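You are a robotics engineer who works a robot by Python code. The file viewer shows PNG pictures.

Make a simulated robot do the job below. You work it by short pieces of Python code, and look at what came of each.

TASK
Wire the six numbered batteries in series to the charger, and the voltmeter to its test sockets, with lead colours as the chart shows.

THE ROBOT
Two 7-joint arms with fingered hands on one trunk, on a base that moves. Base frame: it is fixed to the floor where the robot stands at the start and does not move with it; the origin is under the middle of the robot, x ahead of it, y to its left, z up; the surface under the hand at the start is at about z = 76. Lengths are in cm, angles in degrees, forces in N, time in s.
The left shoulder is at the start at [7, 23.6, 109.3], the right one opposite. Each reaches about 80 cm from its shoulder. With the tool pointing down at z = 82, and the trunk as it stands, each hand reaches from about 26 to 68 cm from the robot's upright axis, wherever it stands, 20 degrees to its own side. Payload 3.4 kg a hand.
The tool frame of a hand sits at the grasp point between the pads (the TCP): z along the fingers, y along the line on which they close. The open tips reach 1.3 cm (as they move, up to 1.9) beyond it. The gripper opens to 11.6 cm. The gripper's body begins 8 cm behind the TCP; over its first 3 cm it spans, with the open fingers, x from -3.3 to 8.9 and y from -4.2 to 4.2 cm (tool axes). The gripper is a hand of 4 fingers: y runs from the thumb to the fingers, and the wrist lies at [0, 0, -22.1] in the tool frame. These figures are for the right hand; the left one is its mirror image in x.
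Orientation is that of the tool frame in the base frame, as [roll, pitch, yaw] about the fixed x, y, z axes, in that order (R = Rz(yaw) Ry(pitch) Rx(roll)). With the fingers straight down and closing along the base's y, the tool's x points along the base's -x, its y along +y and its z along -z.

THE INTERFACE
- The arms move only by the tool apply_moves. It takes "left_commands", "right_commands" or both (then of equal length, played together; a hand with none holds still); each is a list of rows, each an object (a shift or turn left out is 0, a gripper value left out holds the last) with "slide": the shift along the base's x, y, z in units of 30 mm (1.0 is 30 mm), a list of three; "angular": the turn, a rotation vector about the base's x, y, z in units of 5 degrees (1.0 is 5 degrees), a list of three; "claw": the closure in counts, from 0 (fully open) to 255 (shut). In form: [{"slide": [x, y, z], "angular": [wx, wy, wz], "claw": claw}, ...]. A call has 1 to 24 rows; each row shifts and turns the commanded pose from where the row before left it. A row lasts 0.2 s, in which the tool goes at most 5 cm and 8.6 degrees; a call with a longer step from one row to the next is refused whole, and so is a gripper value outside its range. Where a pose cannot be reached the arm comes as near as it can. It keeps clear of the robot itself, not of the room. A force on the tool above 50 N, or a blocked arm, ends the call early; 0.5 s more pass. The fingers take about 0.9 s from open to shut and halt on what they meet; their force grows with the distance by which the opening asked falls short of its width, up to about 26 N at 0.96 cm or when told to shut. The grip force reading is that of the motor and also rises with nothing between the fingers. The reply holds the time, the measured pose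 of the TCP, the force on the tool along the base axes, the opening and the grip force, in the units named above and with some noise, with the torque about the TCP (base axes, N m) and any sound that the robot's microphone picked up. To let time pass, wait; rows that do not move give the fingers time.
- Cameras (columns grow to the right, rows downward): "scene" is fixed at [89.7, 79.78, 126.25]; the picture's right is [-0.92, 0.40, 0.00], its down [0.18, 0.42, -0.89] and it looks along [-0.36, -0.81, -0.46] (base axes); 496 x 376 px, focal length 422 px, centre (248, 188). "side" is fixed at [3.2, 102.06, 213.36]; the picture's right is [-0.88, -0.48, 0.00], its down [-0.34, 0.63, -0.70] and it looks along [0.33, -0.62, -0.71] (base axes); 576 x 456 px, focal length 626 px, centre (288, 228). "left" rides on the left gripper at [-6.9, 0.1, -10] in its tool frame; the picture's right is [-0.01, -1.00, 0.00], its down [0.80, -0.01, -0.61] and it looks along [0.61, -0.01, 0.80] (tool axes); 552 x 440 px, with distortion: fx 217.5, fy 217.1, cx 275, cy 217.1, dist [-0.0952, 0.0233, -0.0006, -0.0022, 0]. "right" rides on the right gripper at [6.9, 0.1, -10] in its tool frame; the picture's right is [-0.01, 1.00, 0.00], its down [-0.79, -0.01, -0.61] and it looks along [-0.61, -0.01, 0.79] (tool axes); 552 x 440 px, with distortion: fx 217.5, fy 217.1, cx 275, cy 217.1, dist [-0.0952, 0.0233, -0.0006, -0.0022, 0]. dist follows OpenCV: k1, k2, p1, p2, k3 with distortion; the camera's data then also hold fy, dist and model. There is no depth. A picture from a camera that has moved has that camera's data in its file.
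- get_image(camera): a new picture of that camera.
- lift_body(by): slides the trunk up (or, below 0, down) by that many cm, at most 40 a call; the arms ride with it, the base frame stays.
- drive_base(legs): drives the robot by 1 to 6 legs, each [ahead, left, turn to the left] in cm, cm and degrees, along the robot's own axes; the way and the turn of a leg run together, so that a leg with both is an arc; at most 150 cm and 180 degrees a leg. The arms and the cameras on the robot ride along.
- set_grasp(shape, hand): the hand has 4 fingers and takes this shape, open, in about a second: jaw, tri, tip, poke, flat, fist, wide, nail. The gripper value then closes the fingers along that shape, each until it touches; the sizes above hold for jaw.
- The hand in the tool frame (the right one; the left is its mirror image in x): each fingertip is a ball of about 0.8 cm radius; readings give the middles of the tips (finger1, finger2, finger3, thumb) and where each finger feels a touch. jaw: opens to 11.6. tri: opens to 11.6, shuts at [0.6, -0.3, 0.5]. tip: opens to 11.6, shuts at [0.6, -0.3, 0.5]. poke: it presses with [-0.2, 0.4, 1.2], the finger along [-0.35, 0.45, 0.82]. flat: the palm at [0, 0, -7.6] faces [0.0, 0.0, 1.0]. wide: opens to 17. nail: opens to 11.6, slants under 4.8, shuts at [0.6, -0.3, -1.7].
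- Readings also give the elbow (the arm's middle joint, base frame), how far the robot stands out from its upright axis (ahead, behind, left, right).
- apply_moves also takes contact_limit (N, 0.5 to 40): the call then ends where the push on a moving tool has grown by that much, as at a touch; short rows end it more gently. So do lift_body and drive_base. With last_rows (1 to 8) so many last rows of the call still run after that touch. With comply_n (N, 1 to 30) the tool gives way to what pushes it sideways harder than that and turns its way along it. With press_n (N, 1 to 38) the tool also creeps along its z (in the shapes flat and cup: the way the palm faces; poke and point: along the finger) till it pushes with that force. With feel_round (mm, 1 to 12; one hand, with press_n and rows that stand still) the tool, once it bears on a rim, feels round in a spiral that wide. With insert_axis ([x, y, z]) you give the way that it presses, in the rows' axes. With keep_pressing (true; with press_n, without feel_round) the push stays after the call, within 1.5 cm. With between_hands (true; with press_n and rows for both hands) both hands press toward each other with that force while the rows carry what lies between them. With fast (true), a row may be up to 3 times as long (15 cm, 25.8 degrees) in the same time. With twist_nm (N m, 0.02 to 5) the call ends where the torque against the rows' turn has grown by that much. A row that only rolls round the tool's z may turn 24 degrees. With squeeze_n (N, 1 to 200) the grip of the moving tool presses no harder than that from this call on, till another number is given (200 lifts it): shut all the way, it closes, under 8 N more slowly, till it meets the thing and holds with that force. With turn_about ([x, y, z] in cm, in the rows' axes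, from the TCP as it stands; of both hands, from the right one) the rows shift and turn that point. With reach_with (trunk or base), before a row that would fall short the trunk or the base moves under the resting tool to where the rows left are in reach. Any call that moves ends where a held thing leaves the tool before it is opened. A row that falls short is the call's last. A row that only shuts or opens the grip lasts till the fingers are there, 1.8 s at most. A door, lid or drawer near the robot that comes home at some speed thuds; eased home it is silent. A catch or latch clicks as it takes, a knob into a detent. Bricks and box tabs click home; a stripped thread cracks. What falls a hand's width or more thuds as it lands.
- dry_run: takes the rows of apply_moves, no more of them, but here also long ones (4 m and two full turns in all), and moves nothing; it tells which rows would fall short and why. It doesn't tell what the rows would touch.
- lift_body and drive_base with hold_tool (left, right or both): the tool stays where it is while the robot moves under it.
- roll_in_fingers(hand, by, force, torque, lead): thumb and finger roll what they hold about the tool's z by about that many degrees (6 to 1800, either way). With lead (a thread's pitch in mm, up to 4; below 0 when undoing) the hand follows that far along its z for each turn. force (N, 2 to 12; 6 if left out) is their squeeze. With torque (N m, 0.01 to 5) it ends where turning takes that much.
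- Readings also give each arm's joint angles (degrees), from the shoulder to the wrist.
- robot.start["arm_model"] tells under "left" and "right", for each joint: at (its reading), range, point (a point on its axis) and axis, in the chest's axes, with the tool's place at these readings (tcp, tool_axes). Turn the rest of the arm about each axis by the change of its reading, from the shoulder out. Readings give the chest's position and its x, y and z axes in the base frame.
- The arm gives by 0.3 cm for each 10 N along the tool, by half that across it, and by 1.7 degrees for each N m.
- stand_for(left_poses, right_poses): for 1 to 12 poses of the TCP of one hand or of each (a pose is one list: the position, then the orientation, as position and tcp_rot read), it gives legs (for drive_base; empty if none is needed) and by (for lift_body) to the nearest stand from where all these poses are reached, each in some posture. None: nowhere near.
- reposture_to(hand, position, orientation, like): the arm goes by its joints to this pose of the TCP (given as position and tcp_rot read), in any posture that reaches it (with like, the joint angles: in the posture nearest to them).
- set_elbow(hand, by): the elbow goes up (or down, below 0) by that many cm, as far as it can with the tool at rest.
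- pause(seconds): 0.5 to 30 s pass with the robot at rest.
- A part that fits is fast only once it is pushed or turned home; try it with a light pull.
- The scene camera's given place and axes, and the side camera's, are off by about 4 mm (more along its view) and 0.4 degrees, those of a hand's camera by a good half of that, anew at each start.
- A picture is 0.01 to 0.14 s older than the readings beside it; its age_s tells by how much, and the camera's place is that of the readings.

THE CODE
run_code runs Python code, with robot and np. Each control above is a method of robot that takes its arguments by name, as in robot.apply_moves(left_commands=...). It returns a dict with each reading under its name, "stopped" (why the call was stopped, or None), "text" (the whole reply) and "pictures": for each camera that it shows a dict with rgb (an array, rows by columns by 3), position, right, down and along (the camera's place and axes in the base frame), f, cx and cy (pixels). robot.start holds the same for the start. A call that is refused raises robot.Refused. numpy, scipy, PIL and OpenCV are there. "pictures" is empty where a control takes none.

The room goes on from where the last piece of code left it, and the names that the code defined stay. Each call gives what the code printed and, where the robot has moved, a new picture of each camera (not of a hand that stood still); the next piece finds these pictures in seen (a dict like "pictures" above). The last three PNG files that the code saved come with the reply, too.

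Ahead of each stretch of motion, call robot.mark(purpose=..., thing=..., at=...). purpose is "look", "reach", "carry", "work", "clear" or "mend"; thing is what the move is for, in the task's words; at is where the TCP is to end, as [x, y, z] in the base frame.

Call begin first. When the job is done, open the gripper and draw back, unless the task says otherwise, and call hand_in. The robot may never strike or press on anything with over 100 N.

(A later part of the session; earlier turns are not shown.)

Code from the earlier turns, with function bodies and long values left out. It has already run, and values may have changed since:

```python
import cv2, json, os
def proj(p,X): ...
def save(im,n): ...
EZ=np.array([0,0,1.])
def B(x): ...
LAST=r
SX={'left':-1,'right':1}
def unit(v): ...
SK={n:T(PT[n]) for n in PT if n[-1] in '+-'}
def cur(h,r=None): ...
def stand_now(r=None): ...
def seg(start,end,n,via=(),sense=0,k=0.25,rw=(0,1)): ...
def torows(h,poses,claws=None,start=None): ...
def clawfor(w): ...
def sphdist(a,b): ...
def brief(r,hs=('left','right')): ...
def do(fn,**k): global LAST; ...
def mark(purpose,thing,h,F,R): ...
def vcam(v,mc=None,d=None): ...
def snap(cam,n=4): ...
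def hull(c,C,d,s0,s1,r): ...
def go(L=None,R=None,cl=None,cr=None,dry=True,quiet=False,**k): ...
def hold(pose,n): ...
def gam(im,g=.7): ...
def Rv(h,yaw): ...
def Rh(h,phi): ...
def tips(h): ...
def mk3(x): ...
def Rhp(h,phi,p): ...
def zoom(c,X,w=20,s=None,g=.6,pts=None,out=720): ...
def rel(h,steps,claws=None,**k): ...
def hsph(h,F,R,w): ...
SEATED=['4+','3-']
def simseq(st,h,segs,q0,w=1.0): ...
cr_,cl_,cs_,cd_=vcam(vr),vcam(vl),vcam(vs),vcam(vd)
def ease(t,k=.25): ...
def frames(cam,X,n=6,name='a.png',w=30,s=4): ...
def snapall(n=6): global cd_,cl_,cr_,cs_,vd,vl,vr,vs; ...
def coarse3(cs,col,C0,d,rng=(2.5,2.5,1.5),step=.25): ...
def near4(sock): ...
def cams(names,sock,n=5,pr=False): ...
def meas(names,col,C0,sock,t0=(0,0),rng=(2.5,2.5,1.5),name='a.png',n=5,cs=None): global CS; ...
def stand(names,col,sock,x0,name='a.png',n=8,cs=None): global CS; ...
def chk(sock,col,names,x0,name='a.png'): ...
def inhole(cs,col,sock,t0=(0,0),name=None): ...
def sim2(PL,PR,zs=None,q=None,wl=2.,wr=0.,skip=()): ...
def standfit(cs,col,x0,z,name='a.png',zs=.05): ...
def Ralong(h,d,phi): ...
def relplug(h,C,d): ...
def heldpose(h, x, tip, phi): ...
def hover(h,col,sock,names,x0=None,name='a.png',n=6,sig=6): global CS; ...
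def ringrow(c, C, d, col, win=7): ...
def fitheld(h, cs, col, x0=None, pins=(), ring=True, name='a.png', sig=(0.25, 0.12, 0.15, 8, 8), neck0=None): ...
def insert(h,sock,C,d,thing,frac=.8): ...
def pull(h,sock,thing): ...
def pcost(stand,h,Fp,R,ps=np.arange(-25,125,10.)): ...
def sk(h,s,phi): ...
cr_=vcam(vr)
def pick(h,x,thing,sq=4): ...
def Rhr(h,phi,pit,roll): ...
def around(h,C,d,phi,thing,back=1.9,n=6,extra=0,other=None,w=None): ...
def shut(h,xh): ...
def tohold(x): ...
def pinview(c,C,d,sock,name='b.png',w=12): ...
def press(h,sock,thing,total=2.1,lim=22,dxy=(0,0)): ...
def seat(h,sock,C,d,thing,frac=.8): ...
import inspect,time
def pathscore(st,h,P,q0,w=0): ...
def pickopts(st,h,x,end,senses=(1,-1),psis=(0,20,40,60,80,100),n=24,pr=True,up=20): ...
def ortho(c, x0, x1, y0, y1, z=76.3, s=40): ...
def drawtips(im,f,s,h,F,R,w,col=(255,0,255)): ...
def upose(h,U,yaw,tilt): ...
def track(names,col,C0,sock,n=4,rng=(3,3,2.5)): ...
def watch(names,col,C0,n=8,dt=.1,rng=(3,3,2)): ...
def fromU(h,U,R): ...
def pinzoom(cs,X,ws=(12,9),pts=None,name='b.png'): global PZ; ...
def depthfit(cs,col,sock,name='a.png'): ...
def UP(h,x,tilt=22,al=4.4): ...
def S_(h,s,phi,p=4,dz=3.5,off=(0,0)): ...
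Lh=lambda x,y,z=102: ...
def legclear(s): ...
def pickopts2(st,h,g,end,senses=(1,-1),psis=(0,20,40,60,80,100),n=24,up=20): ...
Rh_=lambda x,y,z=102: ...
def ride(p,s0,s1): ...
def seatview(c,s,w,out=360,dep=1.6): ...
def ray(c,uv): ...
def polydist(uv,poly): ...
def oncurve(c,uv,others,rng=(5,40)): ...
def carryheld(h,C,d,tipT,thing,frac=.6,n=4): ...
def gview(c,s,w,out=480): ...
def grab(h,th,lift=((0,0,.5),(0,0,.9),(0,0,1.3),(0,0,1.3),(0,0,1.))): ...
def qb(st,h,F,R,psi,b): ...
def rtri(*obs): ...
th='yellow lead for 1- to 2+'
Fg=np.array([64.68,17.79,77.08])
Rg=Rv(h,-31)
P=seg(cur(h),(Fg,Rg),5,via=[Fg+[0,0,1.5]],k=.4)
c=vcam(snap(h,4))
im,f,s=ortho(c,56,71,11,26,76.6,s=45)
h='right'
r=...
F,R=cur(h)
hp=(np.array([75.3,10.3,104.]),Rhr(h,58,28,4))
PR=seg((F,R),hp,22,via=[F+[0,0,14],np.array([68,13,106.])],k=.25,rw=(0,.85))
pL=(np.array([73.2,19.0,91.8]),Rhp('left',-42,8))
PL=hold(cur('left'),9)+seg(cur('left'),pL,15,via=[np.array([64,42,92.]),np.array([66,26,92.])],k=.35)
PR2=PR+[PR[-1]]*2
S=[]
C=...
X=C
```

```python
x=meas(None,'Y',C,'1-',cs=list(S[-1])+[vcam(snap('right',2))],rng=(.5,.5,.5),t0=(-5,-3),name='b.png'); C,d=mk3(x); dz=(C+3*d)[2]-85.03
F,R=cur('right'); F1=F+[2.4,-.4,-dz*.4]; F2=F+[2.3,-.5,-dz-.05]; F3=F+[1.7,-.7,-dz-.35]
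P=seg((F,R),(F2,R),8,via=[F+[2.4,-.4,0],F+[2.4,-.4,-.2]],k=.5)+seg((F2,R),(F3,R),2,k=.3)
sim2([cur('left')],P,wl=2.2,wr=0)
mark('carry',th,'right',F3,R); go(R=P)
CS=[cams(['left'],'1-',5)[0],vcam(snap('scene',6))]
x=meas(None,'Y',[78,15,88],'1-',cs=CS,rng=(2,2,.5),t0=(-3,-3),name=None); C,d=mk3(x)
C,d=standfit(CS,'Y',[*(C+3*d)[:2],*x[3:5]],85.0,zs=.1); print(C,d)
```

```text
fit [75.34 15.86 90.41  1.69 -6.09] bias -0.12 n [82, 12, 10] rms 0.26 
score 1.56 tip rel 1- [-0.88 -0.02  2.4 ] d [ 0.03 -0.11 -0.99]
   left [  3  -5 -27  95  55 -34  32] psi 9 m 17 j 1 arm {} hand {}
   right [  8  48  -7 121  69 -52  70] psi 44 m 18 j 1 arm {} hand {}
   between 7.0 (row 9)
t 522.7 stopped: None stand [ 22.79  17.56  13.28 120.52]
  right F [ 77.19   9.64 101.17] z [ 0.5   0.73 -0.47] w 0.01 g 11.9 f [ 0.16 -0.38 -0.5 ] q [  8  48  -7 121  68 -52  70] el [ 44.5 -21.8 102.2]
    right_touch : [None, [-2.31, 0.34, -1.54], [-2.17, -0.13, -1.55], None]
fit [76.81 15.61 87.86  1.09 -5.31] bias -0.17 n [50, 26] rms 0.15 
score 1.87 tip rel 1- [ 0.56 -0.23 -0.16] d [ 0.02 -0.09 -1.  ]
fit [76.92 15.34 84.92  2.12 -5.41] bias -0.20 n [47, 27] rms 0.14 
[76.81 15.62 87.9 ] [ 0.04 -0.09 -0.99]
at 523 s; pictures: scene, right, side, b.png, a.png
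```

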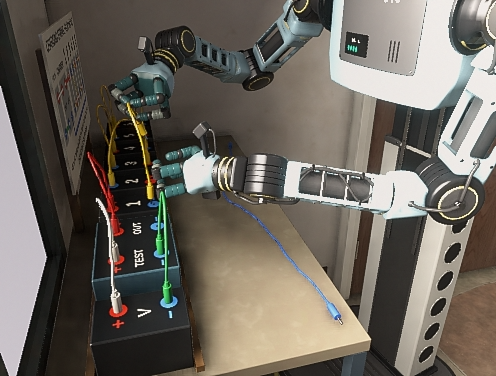

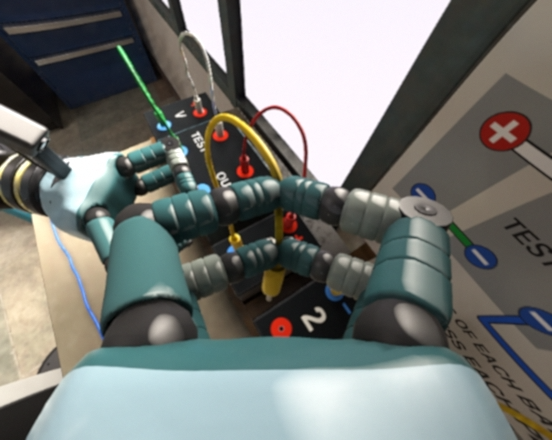

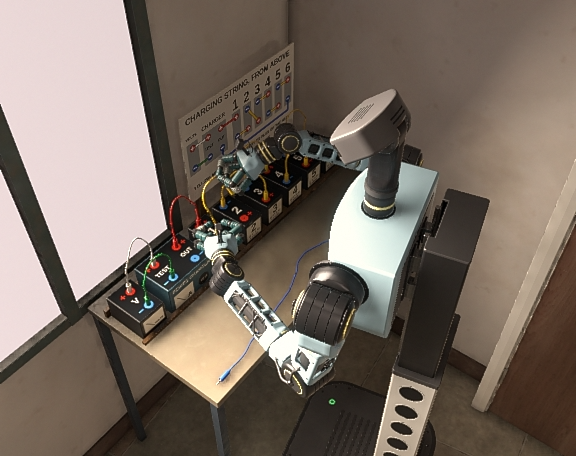

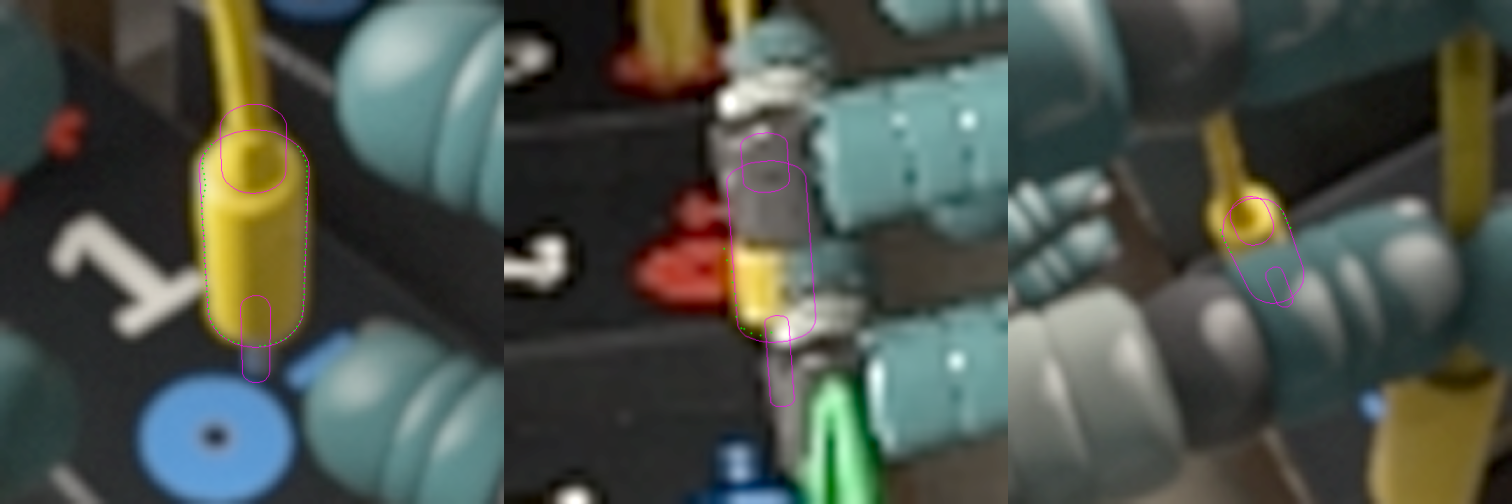

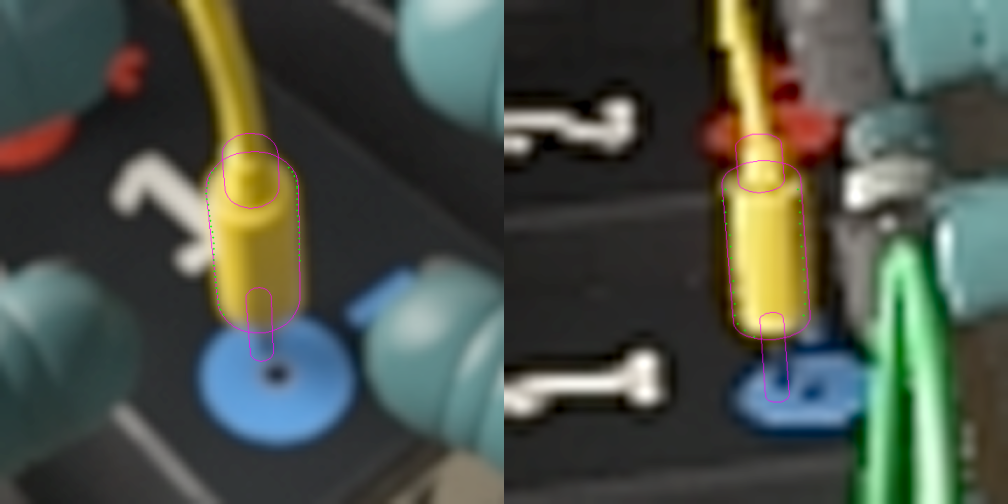

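```python
brief(LAST); tips('right')
snapall()
print(C,d)
C2,d2=standfit([cl_,cs_,cr_],'Y',np.r_[C[:2]+3*d[:2],57.3*d[:2]],85.03)
print(C2,d2)
save(np.hstack([gam(cl_['rgb']),gam(cr_['rgb'])]),'b.png')
save(cv2.resize(gam(cs_['rgb']),None,fx=2,fy=2,interpolation=cv2.INTER_CUBIC),'c.png')
```

```text
t 522.7 stopped: None stand [ 22.79  17.56  13.28 120.52]
  left F [73.11 18.98 91.64] z [ 0.74 -0.66 -0.14] w 2.22 g 0.1 f [ 0.1  -0.69 -0.1 ] q [  3  -5 -27  96  54 -34  33] el [28.6 39.5 93.3]
  right F [ 77.19   9.64 101.17] z [ 0.5   0.73 -0.47] w 0.01 g 11.9 f [ 0.16 -0.38 -0.5 ] q [  8  48  -7 121  68 -52  70] el [ 44.5 -21.8 102.2]
    right_touch : [None, [-2.31, 0.34, -1.54], [-2.17, -0.13, -1.55], None]
   tips [[1.93, 0.85, -1.71], [-1.92, 0.8, -1.73], [-1.94, -0.51, -1.74], [1.86, -0.4, -1.67]] touch [None, [-2.31, 0.34, -1.54], [-2.17, -0.13, -1.55], None]
[76.81 15.62 87.9 ] [ 0.04 -0.09 -0.99]
fit [76.99 15.17 84.89  4.58 -8.03] bias -0.15 n [50, 27, 14] rms 0.24 
[76.75 15.58 87.85] [ 0.08 -0.14 -0.99]
at 523 s; pictures: a.png, b.png, c.png
```

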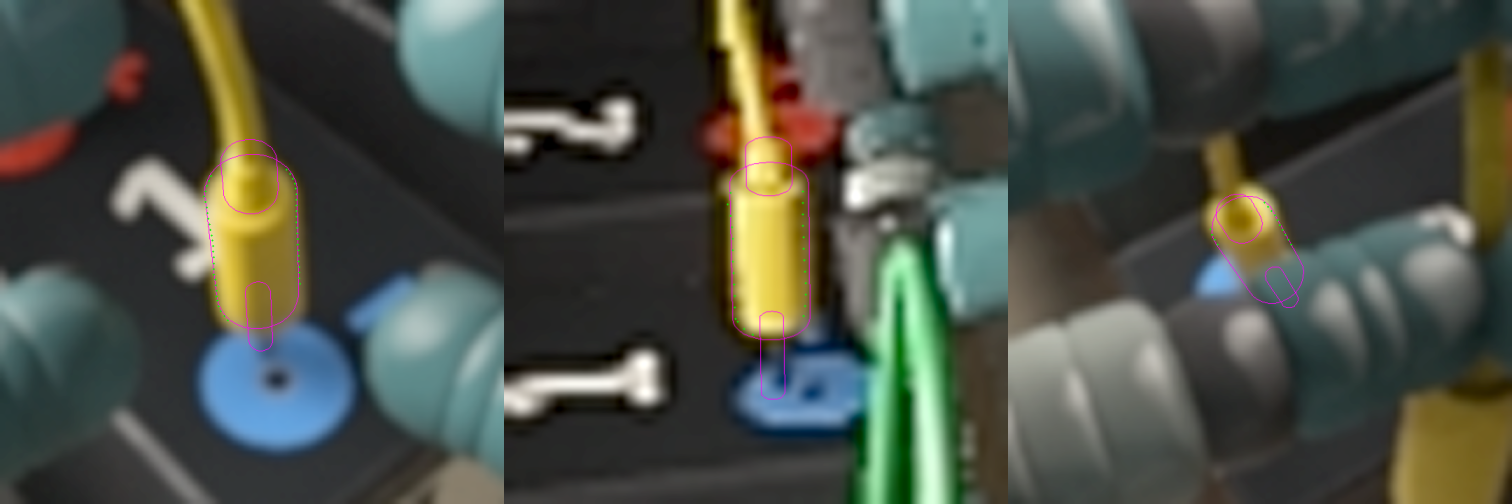

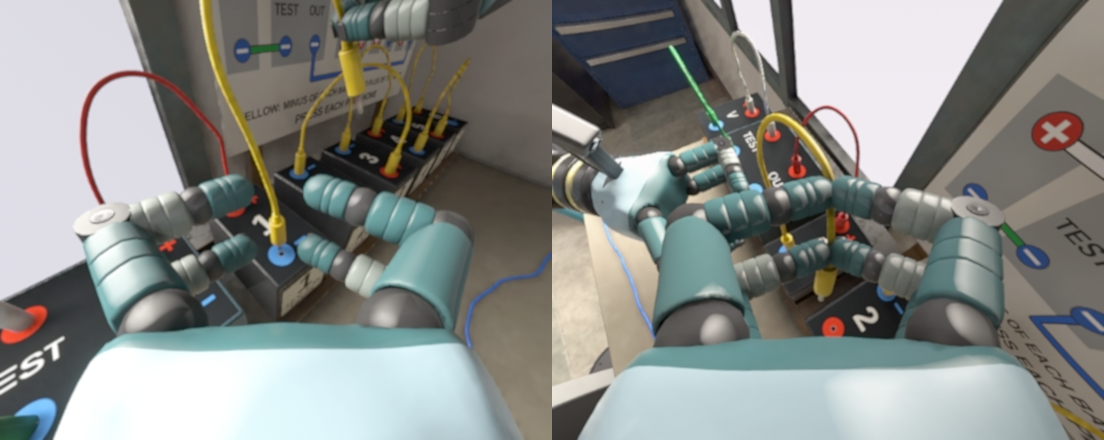

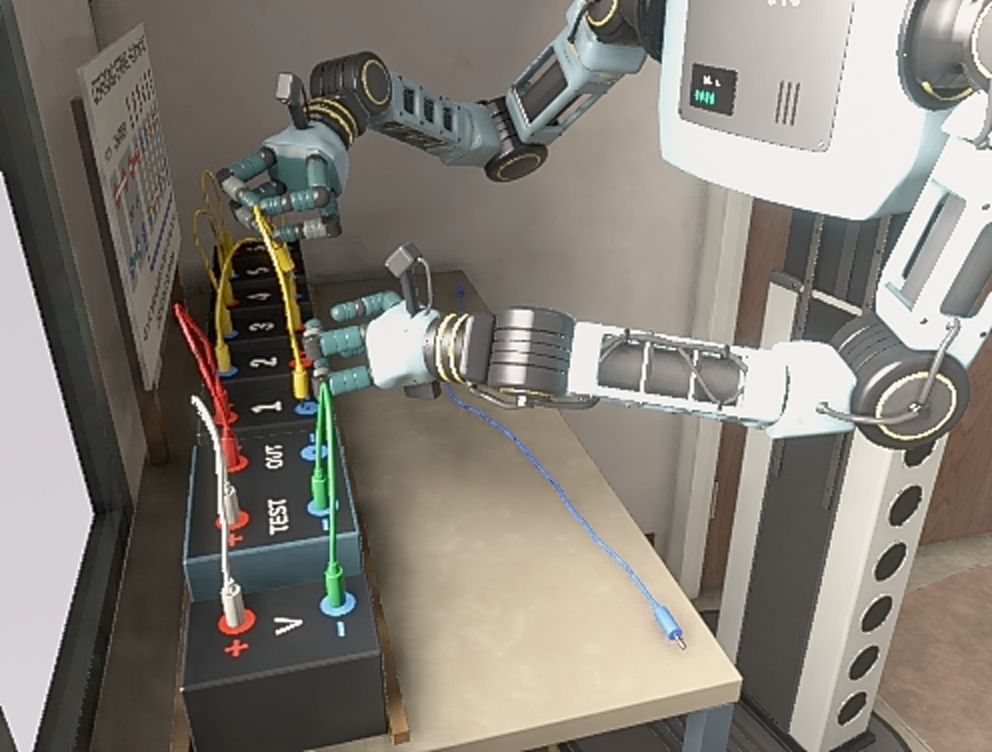

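```python
C=np.array([76.79,15.60,87.88]); d=unit([.05,-.11,-.99])
xh=around('left',C,d,-40,th,n=6); print(xh)
snapall()
xh2,C,d=fitheld('left',[cl_,cs_],'Y',xh,sig=(.25,.3,.3,8,8)); print(C,d)
save(np.hstack([gam(cl_['rgb']),gam(cr_['rgb'])]),'b.png')
```

```text
left [  7 -17 -19  73  97 -32 -17] psi -3 m 5 j 22 arm {} hand {'charger': 1.9}
   right [  8  47  -7 120  69 -52  69] psi 43 m 23 j 1 arm {} hand {}
   between 6.6 (row 5)
t 524.9 stopped: None stand [ 22.84  17.59  13.28 120.52]
  left F [76.69 15.86 90.21] z [ 0.76 -0.64  0.11] w 2.22 g 0.0 f [-0.45  0.34  1.4 ] q [ 38  13 -76  74  63  22  71] el [39.8 49.  99.2]
    right_touch : [None, [-2.25, 0.41, -1.55], [-2.24, -0.08, -1.49], None]
axis in hand y -0.01 z -0.01 along 2.35 d [ 1. -0.  0.]
[ 2.35 -0.01 -0.01 -0.07  0.14]
held [ 2.39 -0.04  0.11 -1.78 -2.75 -0.2 ] n [79, 11] rms 0.23 ring 7.2
[76.73 15.52 87.85] [-0.01 -0.1  -0.99]
at 525 s; pictures: scene, left, side, a.png, b.png
```

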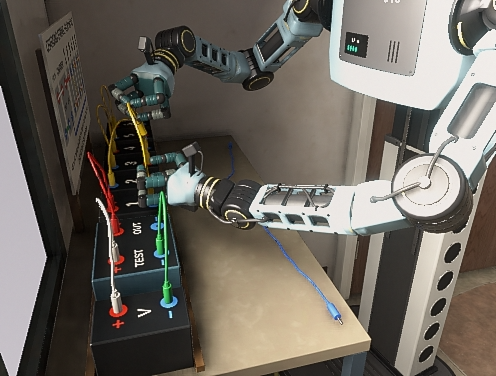

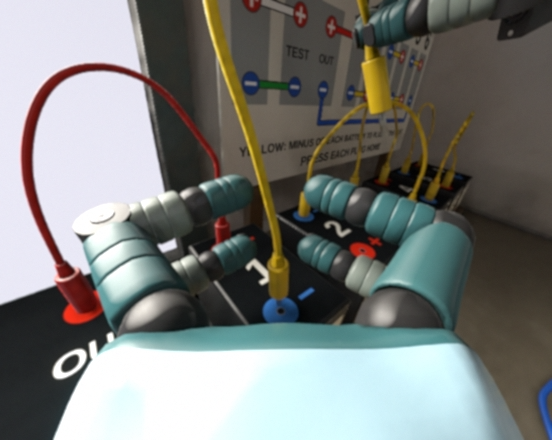

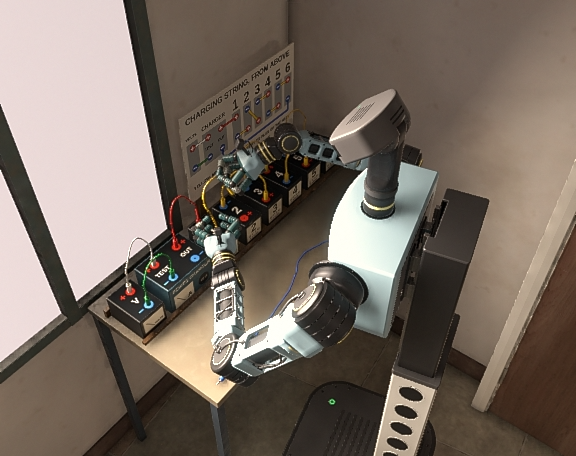

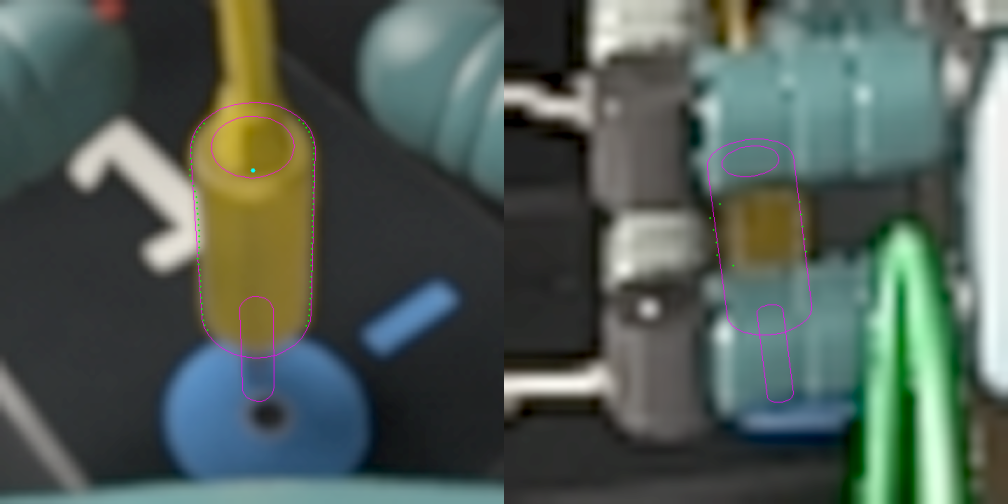

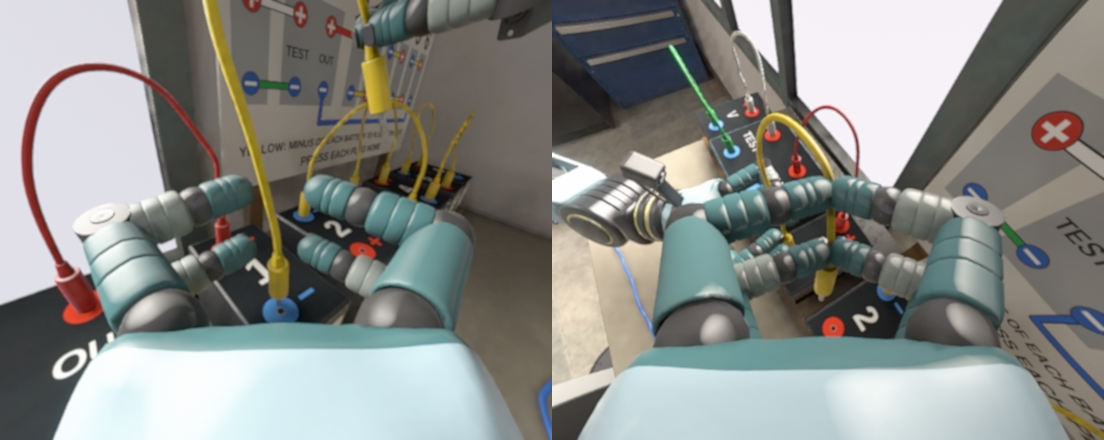

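```python
xh=np.array([2.37,-.03,.06,-1,-1.5])
ok=shut('left',xh); print(ok)
snapall()
xh2,C,d=fitheld('left',[cl_,cs_],'Y',[2.25,0,.1,0,0]); print(C,d,C+3*d-SK['1-'])
save(np.hstack([gam(cl_['rgb']),gam(cr_['rgb'])]),'b.png')
```

```text
t 526.7 stopped: None stand [ 22.83  17.59  13.28 120.53]
  left F [76.74 15.96 90.18] z [ 0.77 -0.63  0.11] w 0.0 g 26.0 f [ 0.12 -0.08  0.45] q [ 37  13 -76  74  63  21  71] el [39.8 49.  99.2]
    left_touch : [None, [1.98, 0.27, -1.82], [1.86, -0.34, -1.89], None]
    right_touch : [None, [-2.3, 0.42, -1.55], [-2.11, -0.1, -1.46], None]
   tips [[-1.8, 0.8, -1.77], [1.96, 0.79, -1.74], [1.86, -0.74, -1.69], [-1.89, -0.68, -1.77]] touch [None, [1.98, 0.27, -1.82], [1.86, -0.34, -1.89], None]
True
held [ 1.95 -0.06 -0.33  2.8  -2.52 -0.4 ] n [64, 9] rms 0.33 ring 8.7
[76.54 16.04 88.2 ] [ 0.05 -0.04 -1.  ] [0.38 0.34 0.17]
at 527 s; pictures: scene, left, side, a.png, b.png
```

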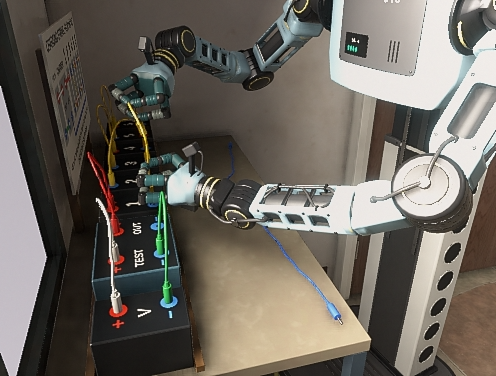

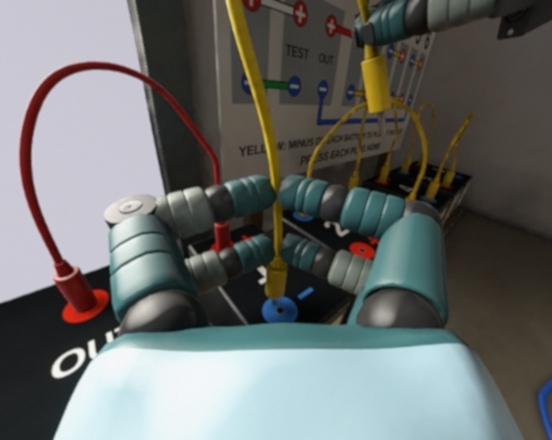

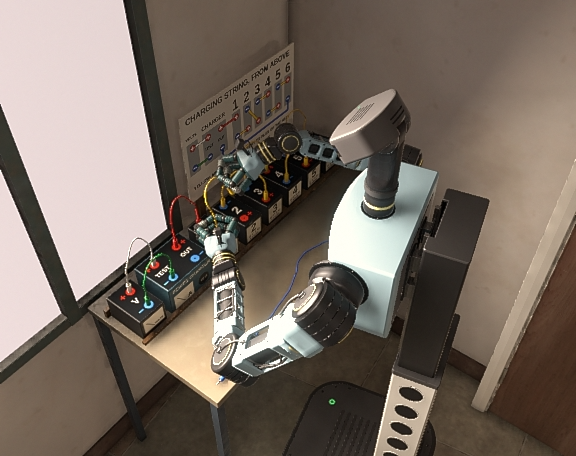

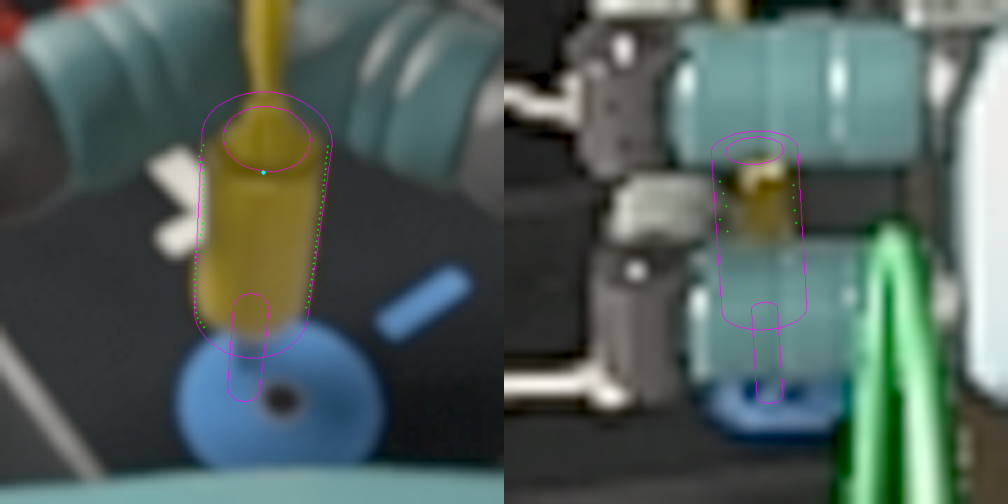

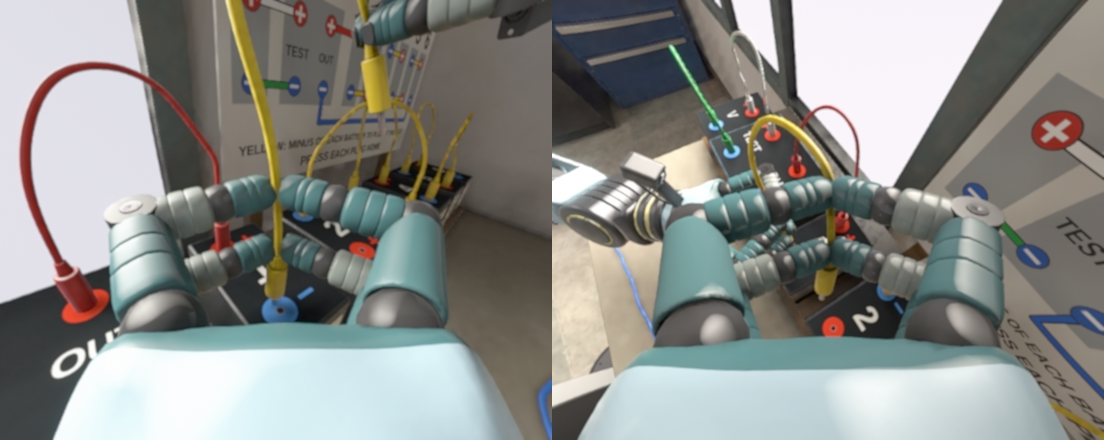

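```python
c=vcam(snap('left',12))
im,(x0,y0,s)=zoom(c,SK['1-']+[0,0,1.3],32,g=1,out=768)
g=im.astype(float); g=(g-np.percentile(g,1))/(np.percentile(g,99.5)-np.percentile(g,1)); im=np.clip(g*255,0,255).astype(np.uint8).copy()
F,R=cur('left'); sx=-SX['left']
def mkh(h,x):
    F,R=cur(h); sx=-SX[h]; dd=R@unit([sx,x[3]/57.3,x[4]/57.3]); return F+R@np.array([0,x[1],x[2]])+x[0]*dd,dd
Cq,dq=mkh('left',[2.3,-.03,.1,2.5,-1.5]); print(Cq,dq,Cq+3*dq-SK['1-'])
f=lambda Pq:np.round((Pq-[x0,y0]+.5)*s-.5).astype(np.int32)
im2=im.copy()
for s0,s1,r in((-1.4,1.4,.65),(1.4,3,.2),(-1.41,-1.4,.43)): cv2.polylines(im2,[f(hull(c,Cq,dq,s0,s1,r))],True,(255,0,255),1)
q=f(proj(c,B(SK['1-'])))[0]; cv2.circle(im2,(int(q[0]),int(q[1])),3,(0,255,0),-1)
save(np.hstack([im,im2]),'a.png'); print(x0,y0,s)
```

```text
[76.93 15.74 87.9 ] [ 0.06 -0.06 -1.  ] [ 0.79 -0.01 -0.12]
250 266 12
at 527 s; pictures: a.png
```

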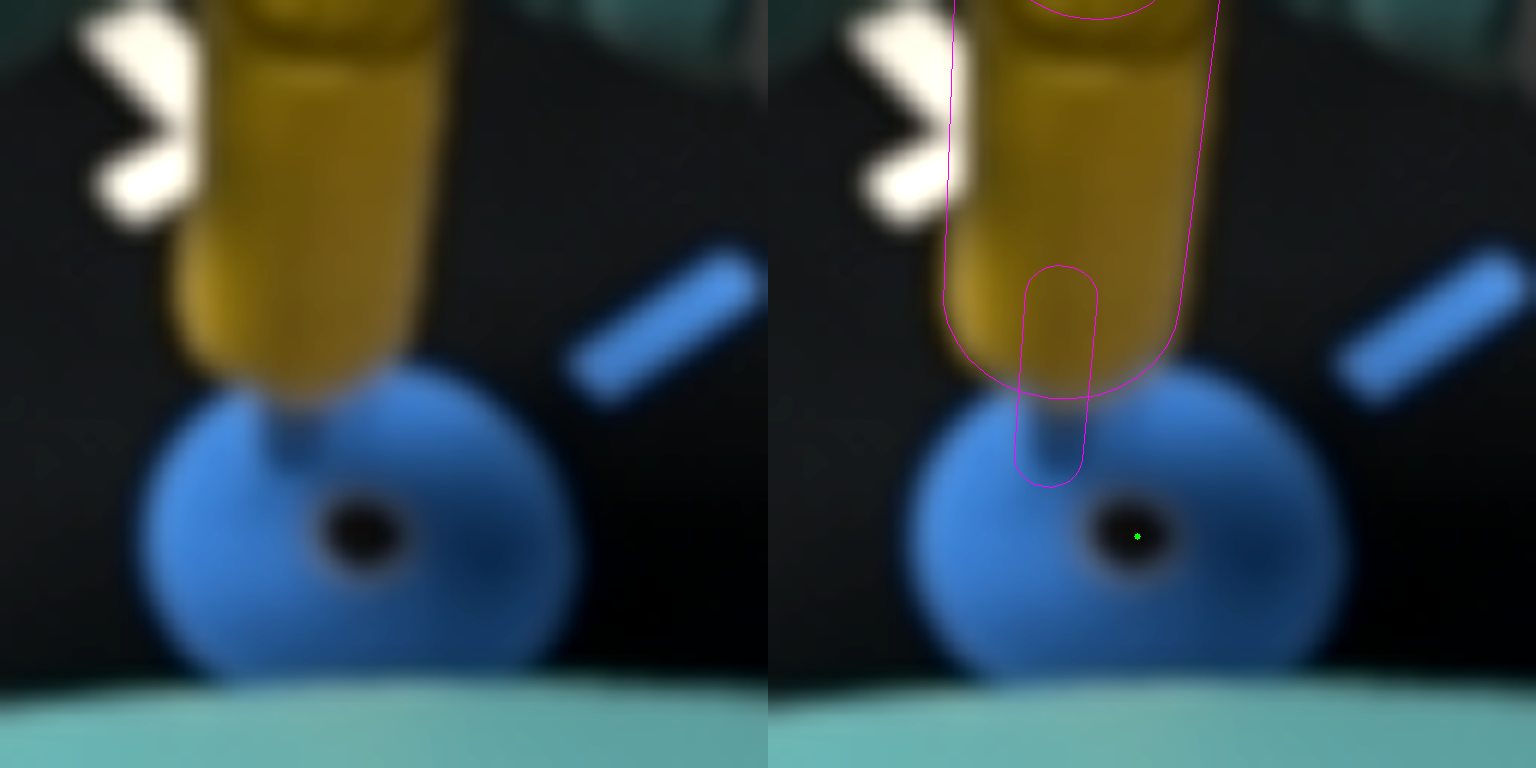

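```python
uv=np.array([x0+293/s-.5,y0+443/s-.5]); o,dv=ray(c,uv); tp=o+dv*(85.1-o[2])/dv[2]; print('tip by ray',tp-SK['1-'])
xh=np.array([2.25,-.03,.08,2.0,-2.0]); Cq,dq=mkh('left',xh); print(Cq+3*dq-SK['1-'])
F1,R1=heldpose('left',xh,SK['1-']+[0,0,.55],-40); print(F1,R1[:,2])
FL,RL=cur('left'); PL=seg((FL,RL),(F1,R1),6,via=[FL+[0,0,.7]],k=.5,rw=(.15,1))
FR,RR=cur('right'); Ft=np.array([76.6,6.5,100.0]); Rt=Rhr('right',50,14,6)
PR=seg((FR,RR),(Ft,Rt),6,k=.5)
sim2(PL,PR)
print(robot.dry_run(left_commands=torows('left',PL),right_commands=torows('right',PR))['text'])
for ph in (20,30,40,50):
    Fq,Rq=SK['2+']+[0,0,5.9],Rh('right',ph)
    print(ph); simseq(stand_now(),'right',[('a',PR),('b',seg((Ft,Rt),(Fq,Rq),10)),('c',[(Fq-[0,0,2.6],Rq)])],LAST['right_joint angles'],0.)
```

```text
tip by ray [ 0.72 -0.03  0.07]
[ 0.71  0.   -0.08]
[76.25 15.75 90.83] [ 0.77 -0.64  0.03]
   left [ 33  13 -68  78  64  11  64] psi 60 m 35 j 3 arm {} hand {'charger': 2.1}
   right [-12  42   5 124  73 -34  56] psi 39 m 20 j 5 arm {} hand {}
   between 5.4 (row 5)
every row is in reach
left fingertips at the last pose, as now bent (base frame): [[78.2, 5.3, 94.6], [78.3, 5.0, 90.8], [77.1, 3.9, 90.9], [77.2, 4.2, 94.7]]
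right fingertips at the last pose, as now bent (base frame): [[77.7, -4.3, 103.8], [77.2, -5.2, 100.1], [76.3, -4.3, 100.0], [76.9, -3.4, 103.7]]
20
   a q [-12  42   5 124  73 -34  56] psi 39..43 m 20 j 5 arm {} hand {}
   b q [-24  13  -1 116  47  -1  55] psi 14..39 m 19 j 6 arm {} hand {}
   c q [-23  17  -4 110  45   5  59] psi 19..19 m 33 j 6 arm {} hand {'boxes': 2.2}
30
   a q [-12  42   5 124  73 -34  56] psi 39..43 m 20 j 5 arm {} hand {}
   b q [-21  40 -11 113  69  11  53] psi 34..45 m 20 j 9 arm {} hand {}
   c q [-18  43 -18 108  65  17  59] psi 50..50 m 36 j 6 arm {} hand {'boxes': 2.2}
40
   a q [-12  42   5 124  73 -34  56] psi 39..43 m 20 j 5 arm {} hand {}
   b q [-20  15   9 109 105 -30   2] psi 15..39 m 20 j 8 arm {} hand {}
   c q [-18  12  10 104 108 -33  -5] psi 11..11 m 34 j 7 arm {} hand {'3+': 2.8, 'boxes': 2.1}
50
   a q [-12  42   5 124  73 -34  56] psi 39..43 m 20 j 5 arm {} hand {}
   b q [-15  18  11 103 109 -43   2] psi 16..39 m 20 j 8 arm {} hand {'3+': 2.2}
   c q [-14  15  11  98 110 -46  -4] psi 13..13 m 38 j 5 arm {} hand {'3+': 1.9, 'boxes': 1.9}
at 527 s; pictures: scene, side
```

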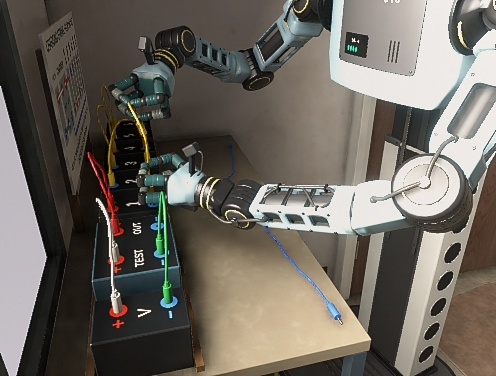

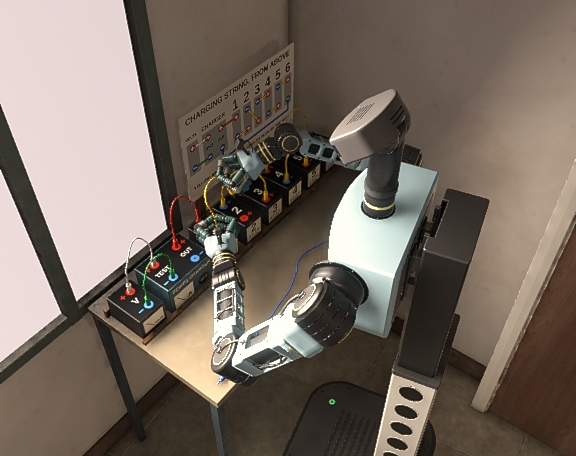

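```python
mark('carry',th,'left',F1,R1)
go(L=PL,R=PR)
snapall(8)
xh2,C,d=fitheld('left',[cl_],'Y',xh,ring=False,name=None,sig=(.15,.1,.12,6,4)); print(C,d,C+3*d-SK['1-'])
def pinview(c,sock,Cq,dq,w=32,out=640,dz=1.3):
    im,(x0,y0,s)=zoom(c,SK[sock]+[0,0,dz],w,g=.8,out=out)
    g=im.astype(float); g=(g-np.percentile(g,1))/(np.percentile(g,99.5)-np.percentile(g,1)); im=np.clip(g*255,0,255).astype(np.uint8).copy()
    f=lambda Pq:np.round((Pq-[x0,y0]+.5)*s-.5).astype(np.int32)
    for s0,s1,r in((-1.4,1.4,.65),(1.4,3,.2),(-1.41,-1.4,.43)): cv2.polylines(im,[f(hull(c,Cq,dq,s0,s1,r))],True,(255,0,255),1)
    q=f(proj(c,B(SK[sock])))[0]; cv2.circle(im,(int(q[0]),int(q[1])),3,(0,255,0),-1); return cv2.resize(im,(out,out))
save(np.hstack([pinview(cl_,'1-',C,d),pinview(cr_,'1-',C,d,20),pinview(cs_,'1-',C,d,20)]),'a.png')
```

```text
t 528.3 stopped: None stand [ 22.78  17.57  13.28 120.52]
  left F [76.13 15.74 90.74] z [ 0.77 -0.64  0.03] w 0.0 g 26.3 f [ 0.1  -0.69  0.2 ] q [ 32  13 -68  80  67  10  60] el [38.2 48.9 97.8]
  right F [ 76.43   6.34 100.11] z [ 0.64  0.73 -0.25] w 0.01 g 4.9 f [-0.38 -0.16 -0.7 ] q [-13  43   5 125  72 -34  58] el [ 37.5 -22.5 100.9]
    left_touch : [None, [2.04, 0.27, -1.86], [1.88, -0.37, -1.9], None]
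    right_touch : [None, [-2.32, 0.39, -1.51], [-2.14, -0.08, -1.57], None]
held [ 2.25 -0.08  0.1   3.35 -4.23 -0.16] n [53] rms 0.13 
[76.12 15.72 88.5 ] [-0.01  0.04 -1.  ] [-0.23  0.28  0.47]
at 528 s; pictures: scene, right, left, side, a.png
```

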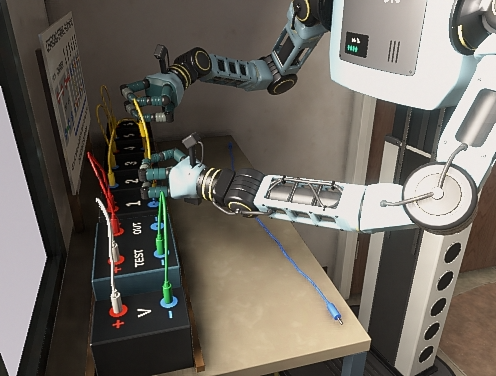

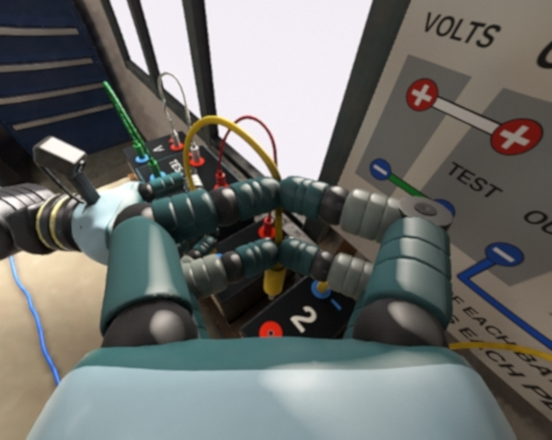

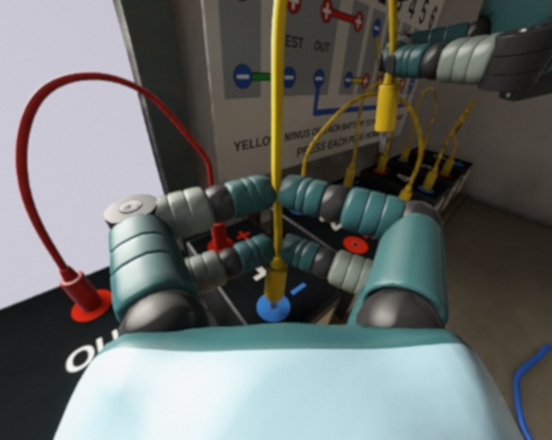

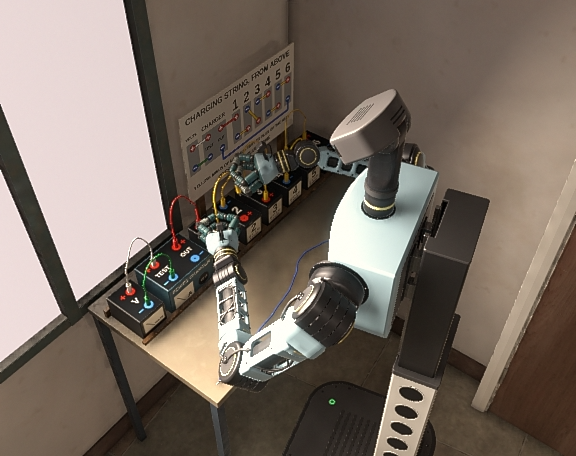

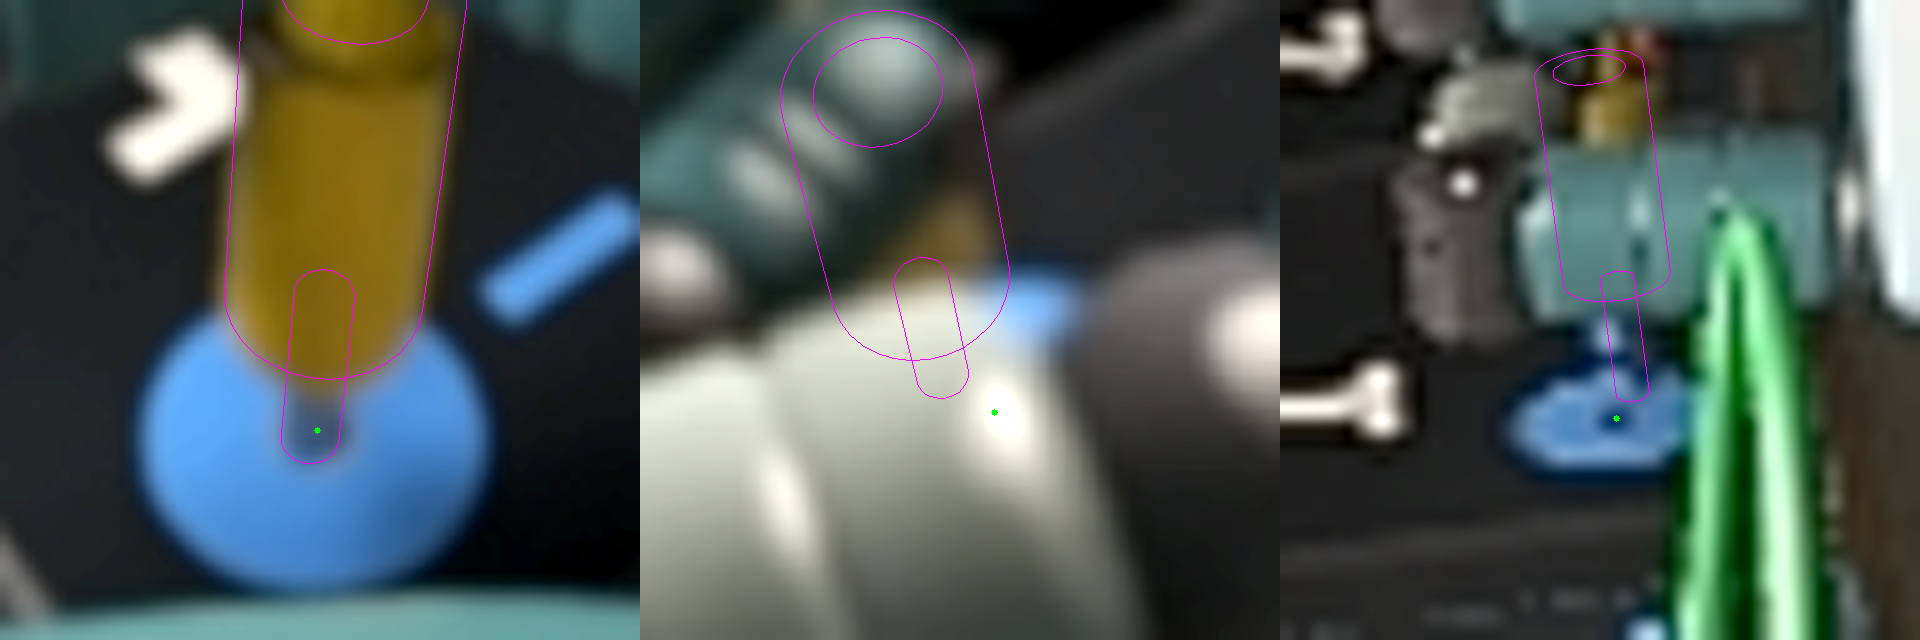

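```python
C,d=mkh('left',[2.28,-.06,.1,2.5,-3.0]); print(C+3*d-SK['1-'],d)
ok=seat('left','1-',C,d,th); print(ok,SEATED)
snapall(4)
save(np.hstack([seatview(cl_,'1-',45),seatview(cs_,'1-',24)]),'a.png')
```

```text
[-0.18  0.16  0.44] [-0.01  0.02 -1.  ]
t 530.7 stopped: stopped in row 7 (left hand): the force on the tool changed by as much as was asked; the commanded pose now lies on the row's line, as far along as the tool got stand [ 22.79  17.58  13.28 120.52]
  left F [76.31 15.47 89.76] z [ 0.77 -0.64  0.05] w 0.0 g 26.3 f [-0.27 -0.24  1.8 ] q [ 35  12 -72  76  65  15  65] el [39.2 48.8 98.5]
    left_touch : [None, [1.97, 0.32, -1.92], [1.87, -0.33, -1.86], None]
    right_touch : [None, [-2.24, 0.37, -1.52], [-2.29, -0.16, -1.54], None]
    stopped in row 7 (left hand) : the force on the tool changed by as much as was asked; the commanded pose now lies on the row's line, as far along as the tool got
pin depth 0.55
t 533.1 stopped: stopped in row 9 (left hand): the force on the tool changed by as much as was asked; the commanded pose now lies on the row's line, as far along as the tool got stand [ 22.72  17.45  13.27 120.5 ]
  left F [76.56 15.46 88.44] z [ 0.77 -0.64  0.05] w 0.0 g 26.3 f [-0.15 -1.74  6.5 ] q [ 37  11 -76  72  63  19  70] el [39.8 48.5 99.1]
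    left_touch : [None, [1.93, 0.29, -1.91], [1.94, -0.35, -1.92], None]
    right_touch : [None, [-2.37, 0.41, -1.49], [-2.23, -0.12, -1.51], None]
    heard : snap
    stopped in row 9 (left hand) : the force on the tool changed by as much as was asked; the commanded pose now lies on the row's line, as far along as the tool got
   tips [[-1.8, 0.8, -1.77], [1.96, 0.79, -1.74], [1.86, -0.74, -1.69], [-1.89, -0.68, -1.77]] touch [None, [1.93, 0.29, -1.91], [1.94, -0.35, -1.92], None]
t 534.8 stopped: None stand [ 22.97  17.47  13.28 120.54]
  left F [76.46 15.39 88.65] z [ 0.77 -0.64  0.05] w 0.0 g 25.8 f [-0.56 -0.75 -5.43] q [ 36  12 -75  73  63  18  69] el [39.7 48.7 98.8]
    left_touch : [None, [2.05, 0.32, -1.88], [2.08, -0.31, -1.91], None]
    right_touch : [None, [-2.31, 0.35, -1.55], [-2.29, -0.06, -1.46], None]
   tips [[-1.8, 0.8, -1.77], [1.92, 0.85, -1.75], [1.86, -0.74, -1.69], [-1.89, -0.68, -1.77]] touch [None, [2.05, 0.32, -1.88], [2.08, -0.31, -1.91], None]
True ['4+', '3-', '5-', '6+', '4-', '5+', '3+', '2-', 'O+', '1+', 'T+', 'V+', 'T-', 'V-', '1-']
at 535 s; pictures: scene, left, side, a.png
```

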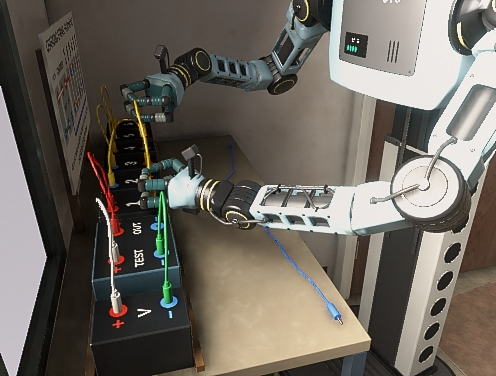

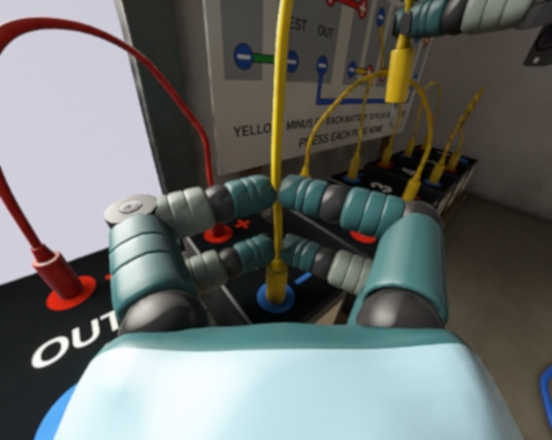

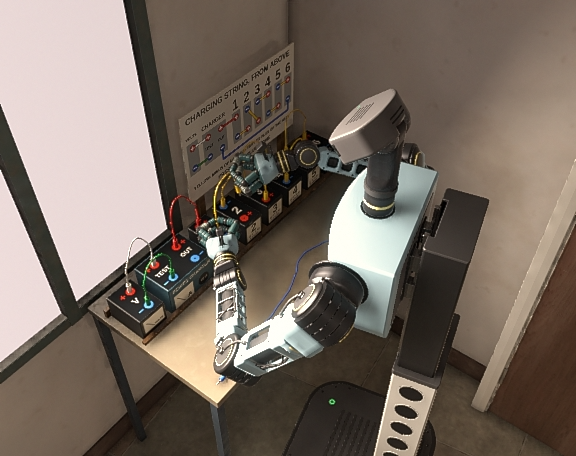

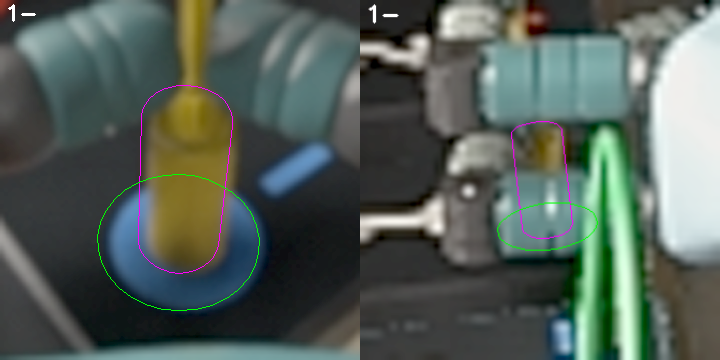

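```python
snapall(8)
xr,Cr,dr=fitheld('right',[cr_,cl_,cs_],'Y',[2.5,0,0,0,0],sig=(.4,.15,.25,10,10)); print(Cr,dr)
for ph in (25,30,35):
    F1,R1=heldpose('right',xr,SK['2+']+[0,0,1.3],ph); print(ph,F1,R1[:,2],R1[:,1])
```

```text
held [ 2.66  0.06  0.02 -2.72  5.65 -0.26] n [51, 54, 24] rms 0.62 ring 7.0
[76.38  5.89 97.48] [-0.05 -0.15 -0.99]
25 [76.41  5.19 91.97] [ 0.9   0.42 -0.1 ] [ 0.42 -0.9   0.05]
30 [76.38  5.2  91.97] [ 0.86  0.5  -0.1 ] [ 0.5  -0.86  0.05]
35 [76.36  5.21 91.97] [ 0.82  0.57 -0.1 ] [ 0.57 -0.82  0.05]
at 535 s; pictures: a.png
```

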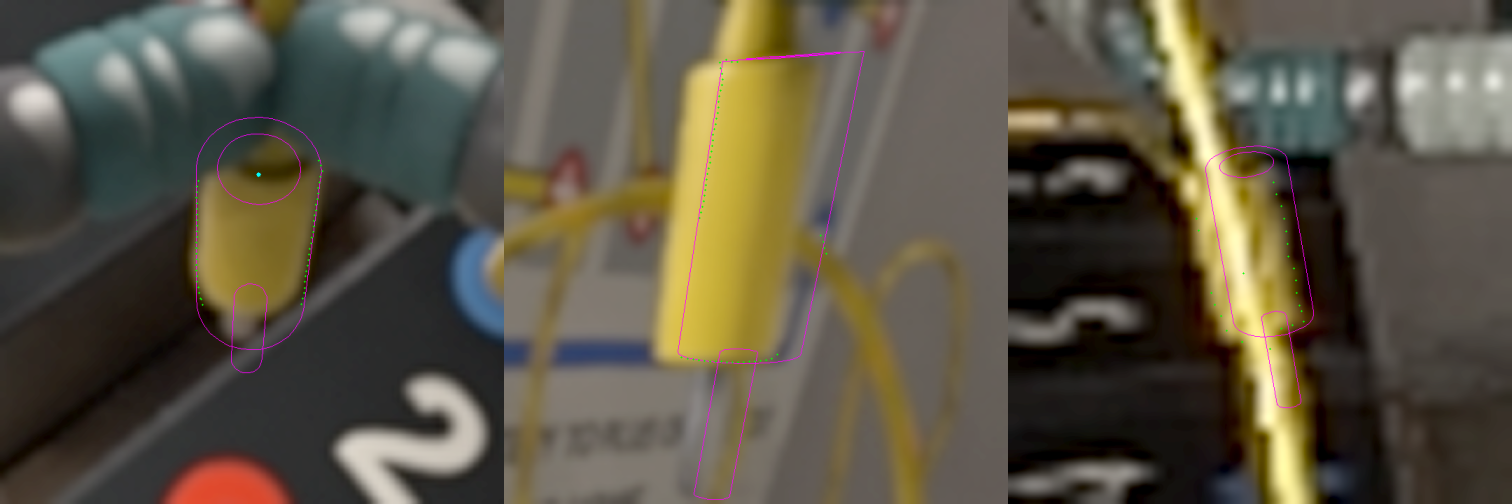

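```python
xr,Cr,dr=fitheld('right',[cr_,cl_],'Y',[2.66,.05,.35,-3,5],sig=(.4,.15,.4,10,10),ring=False); print(Cr,dr); tips('right')
```

```text
held [ 2.62  0.15  0.37 -4.39  5.26 -0.17] n [67, 123] rms 0.18 
[76.61  6.13 97.43] [-0.08 -0.14 -0.99]
   tips [[1.93, 0.85, -1.71], [-1.92, 0.8, -1.73], [-1.91, -0.68, -1.75], [1.86, -0.4, -1.67]] touch [None, [-2.31, 0.35, -1.55], [-2.29, -0.06, -1.46], None]
at 535 s; pictures: a.png
```

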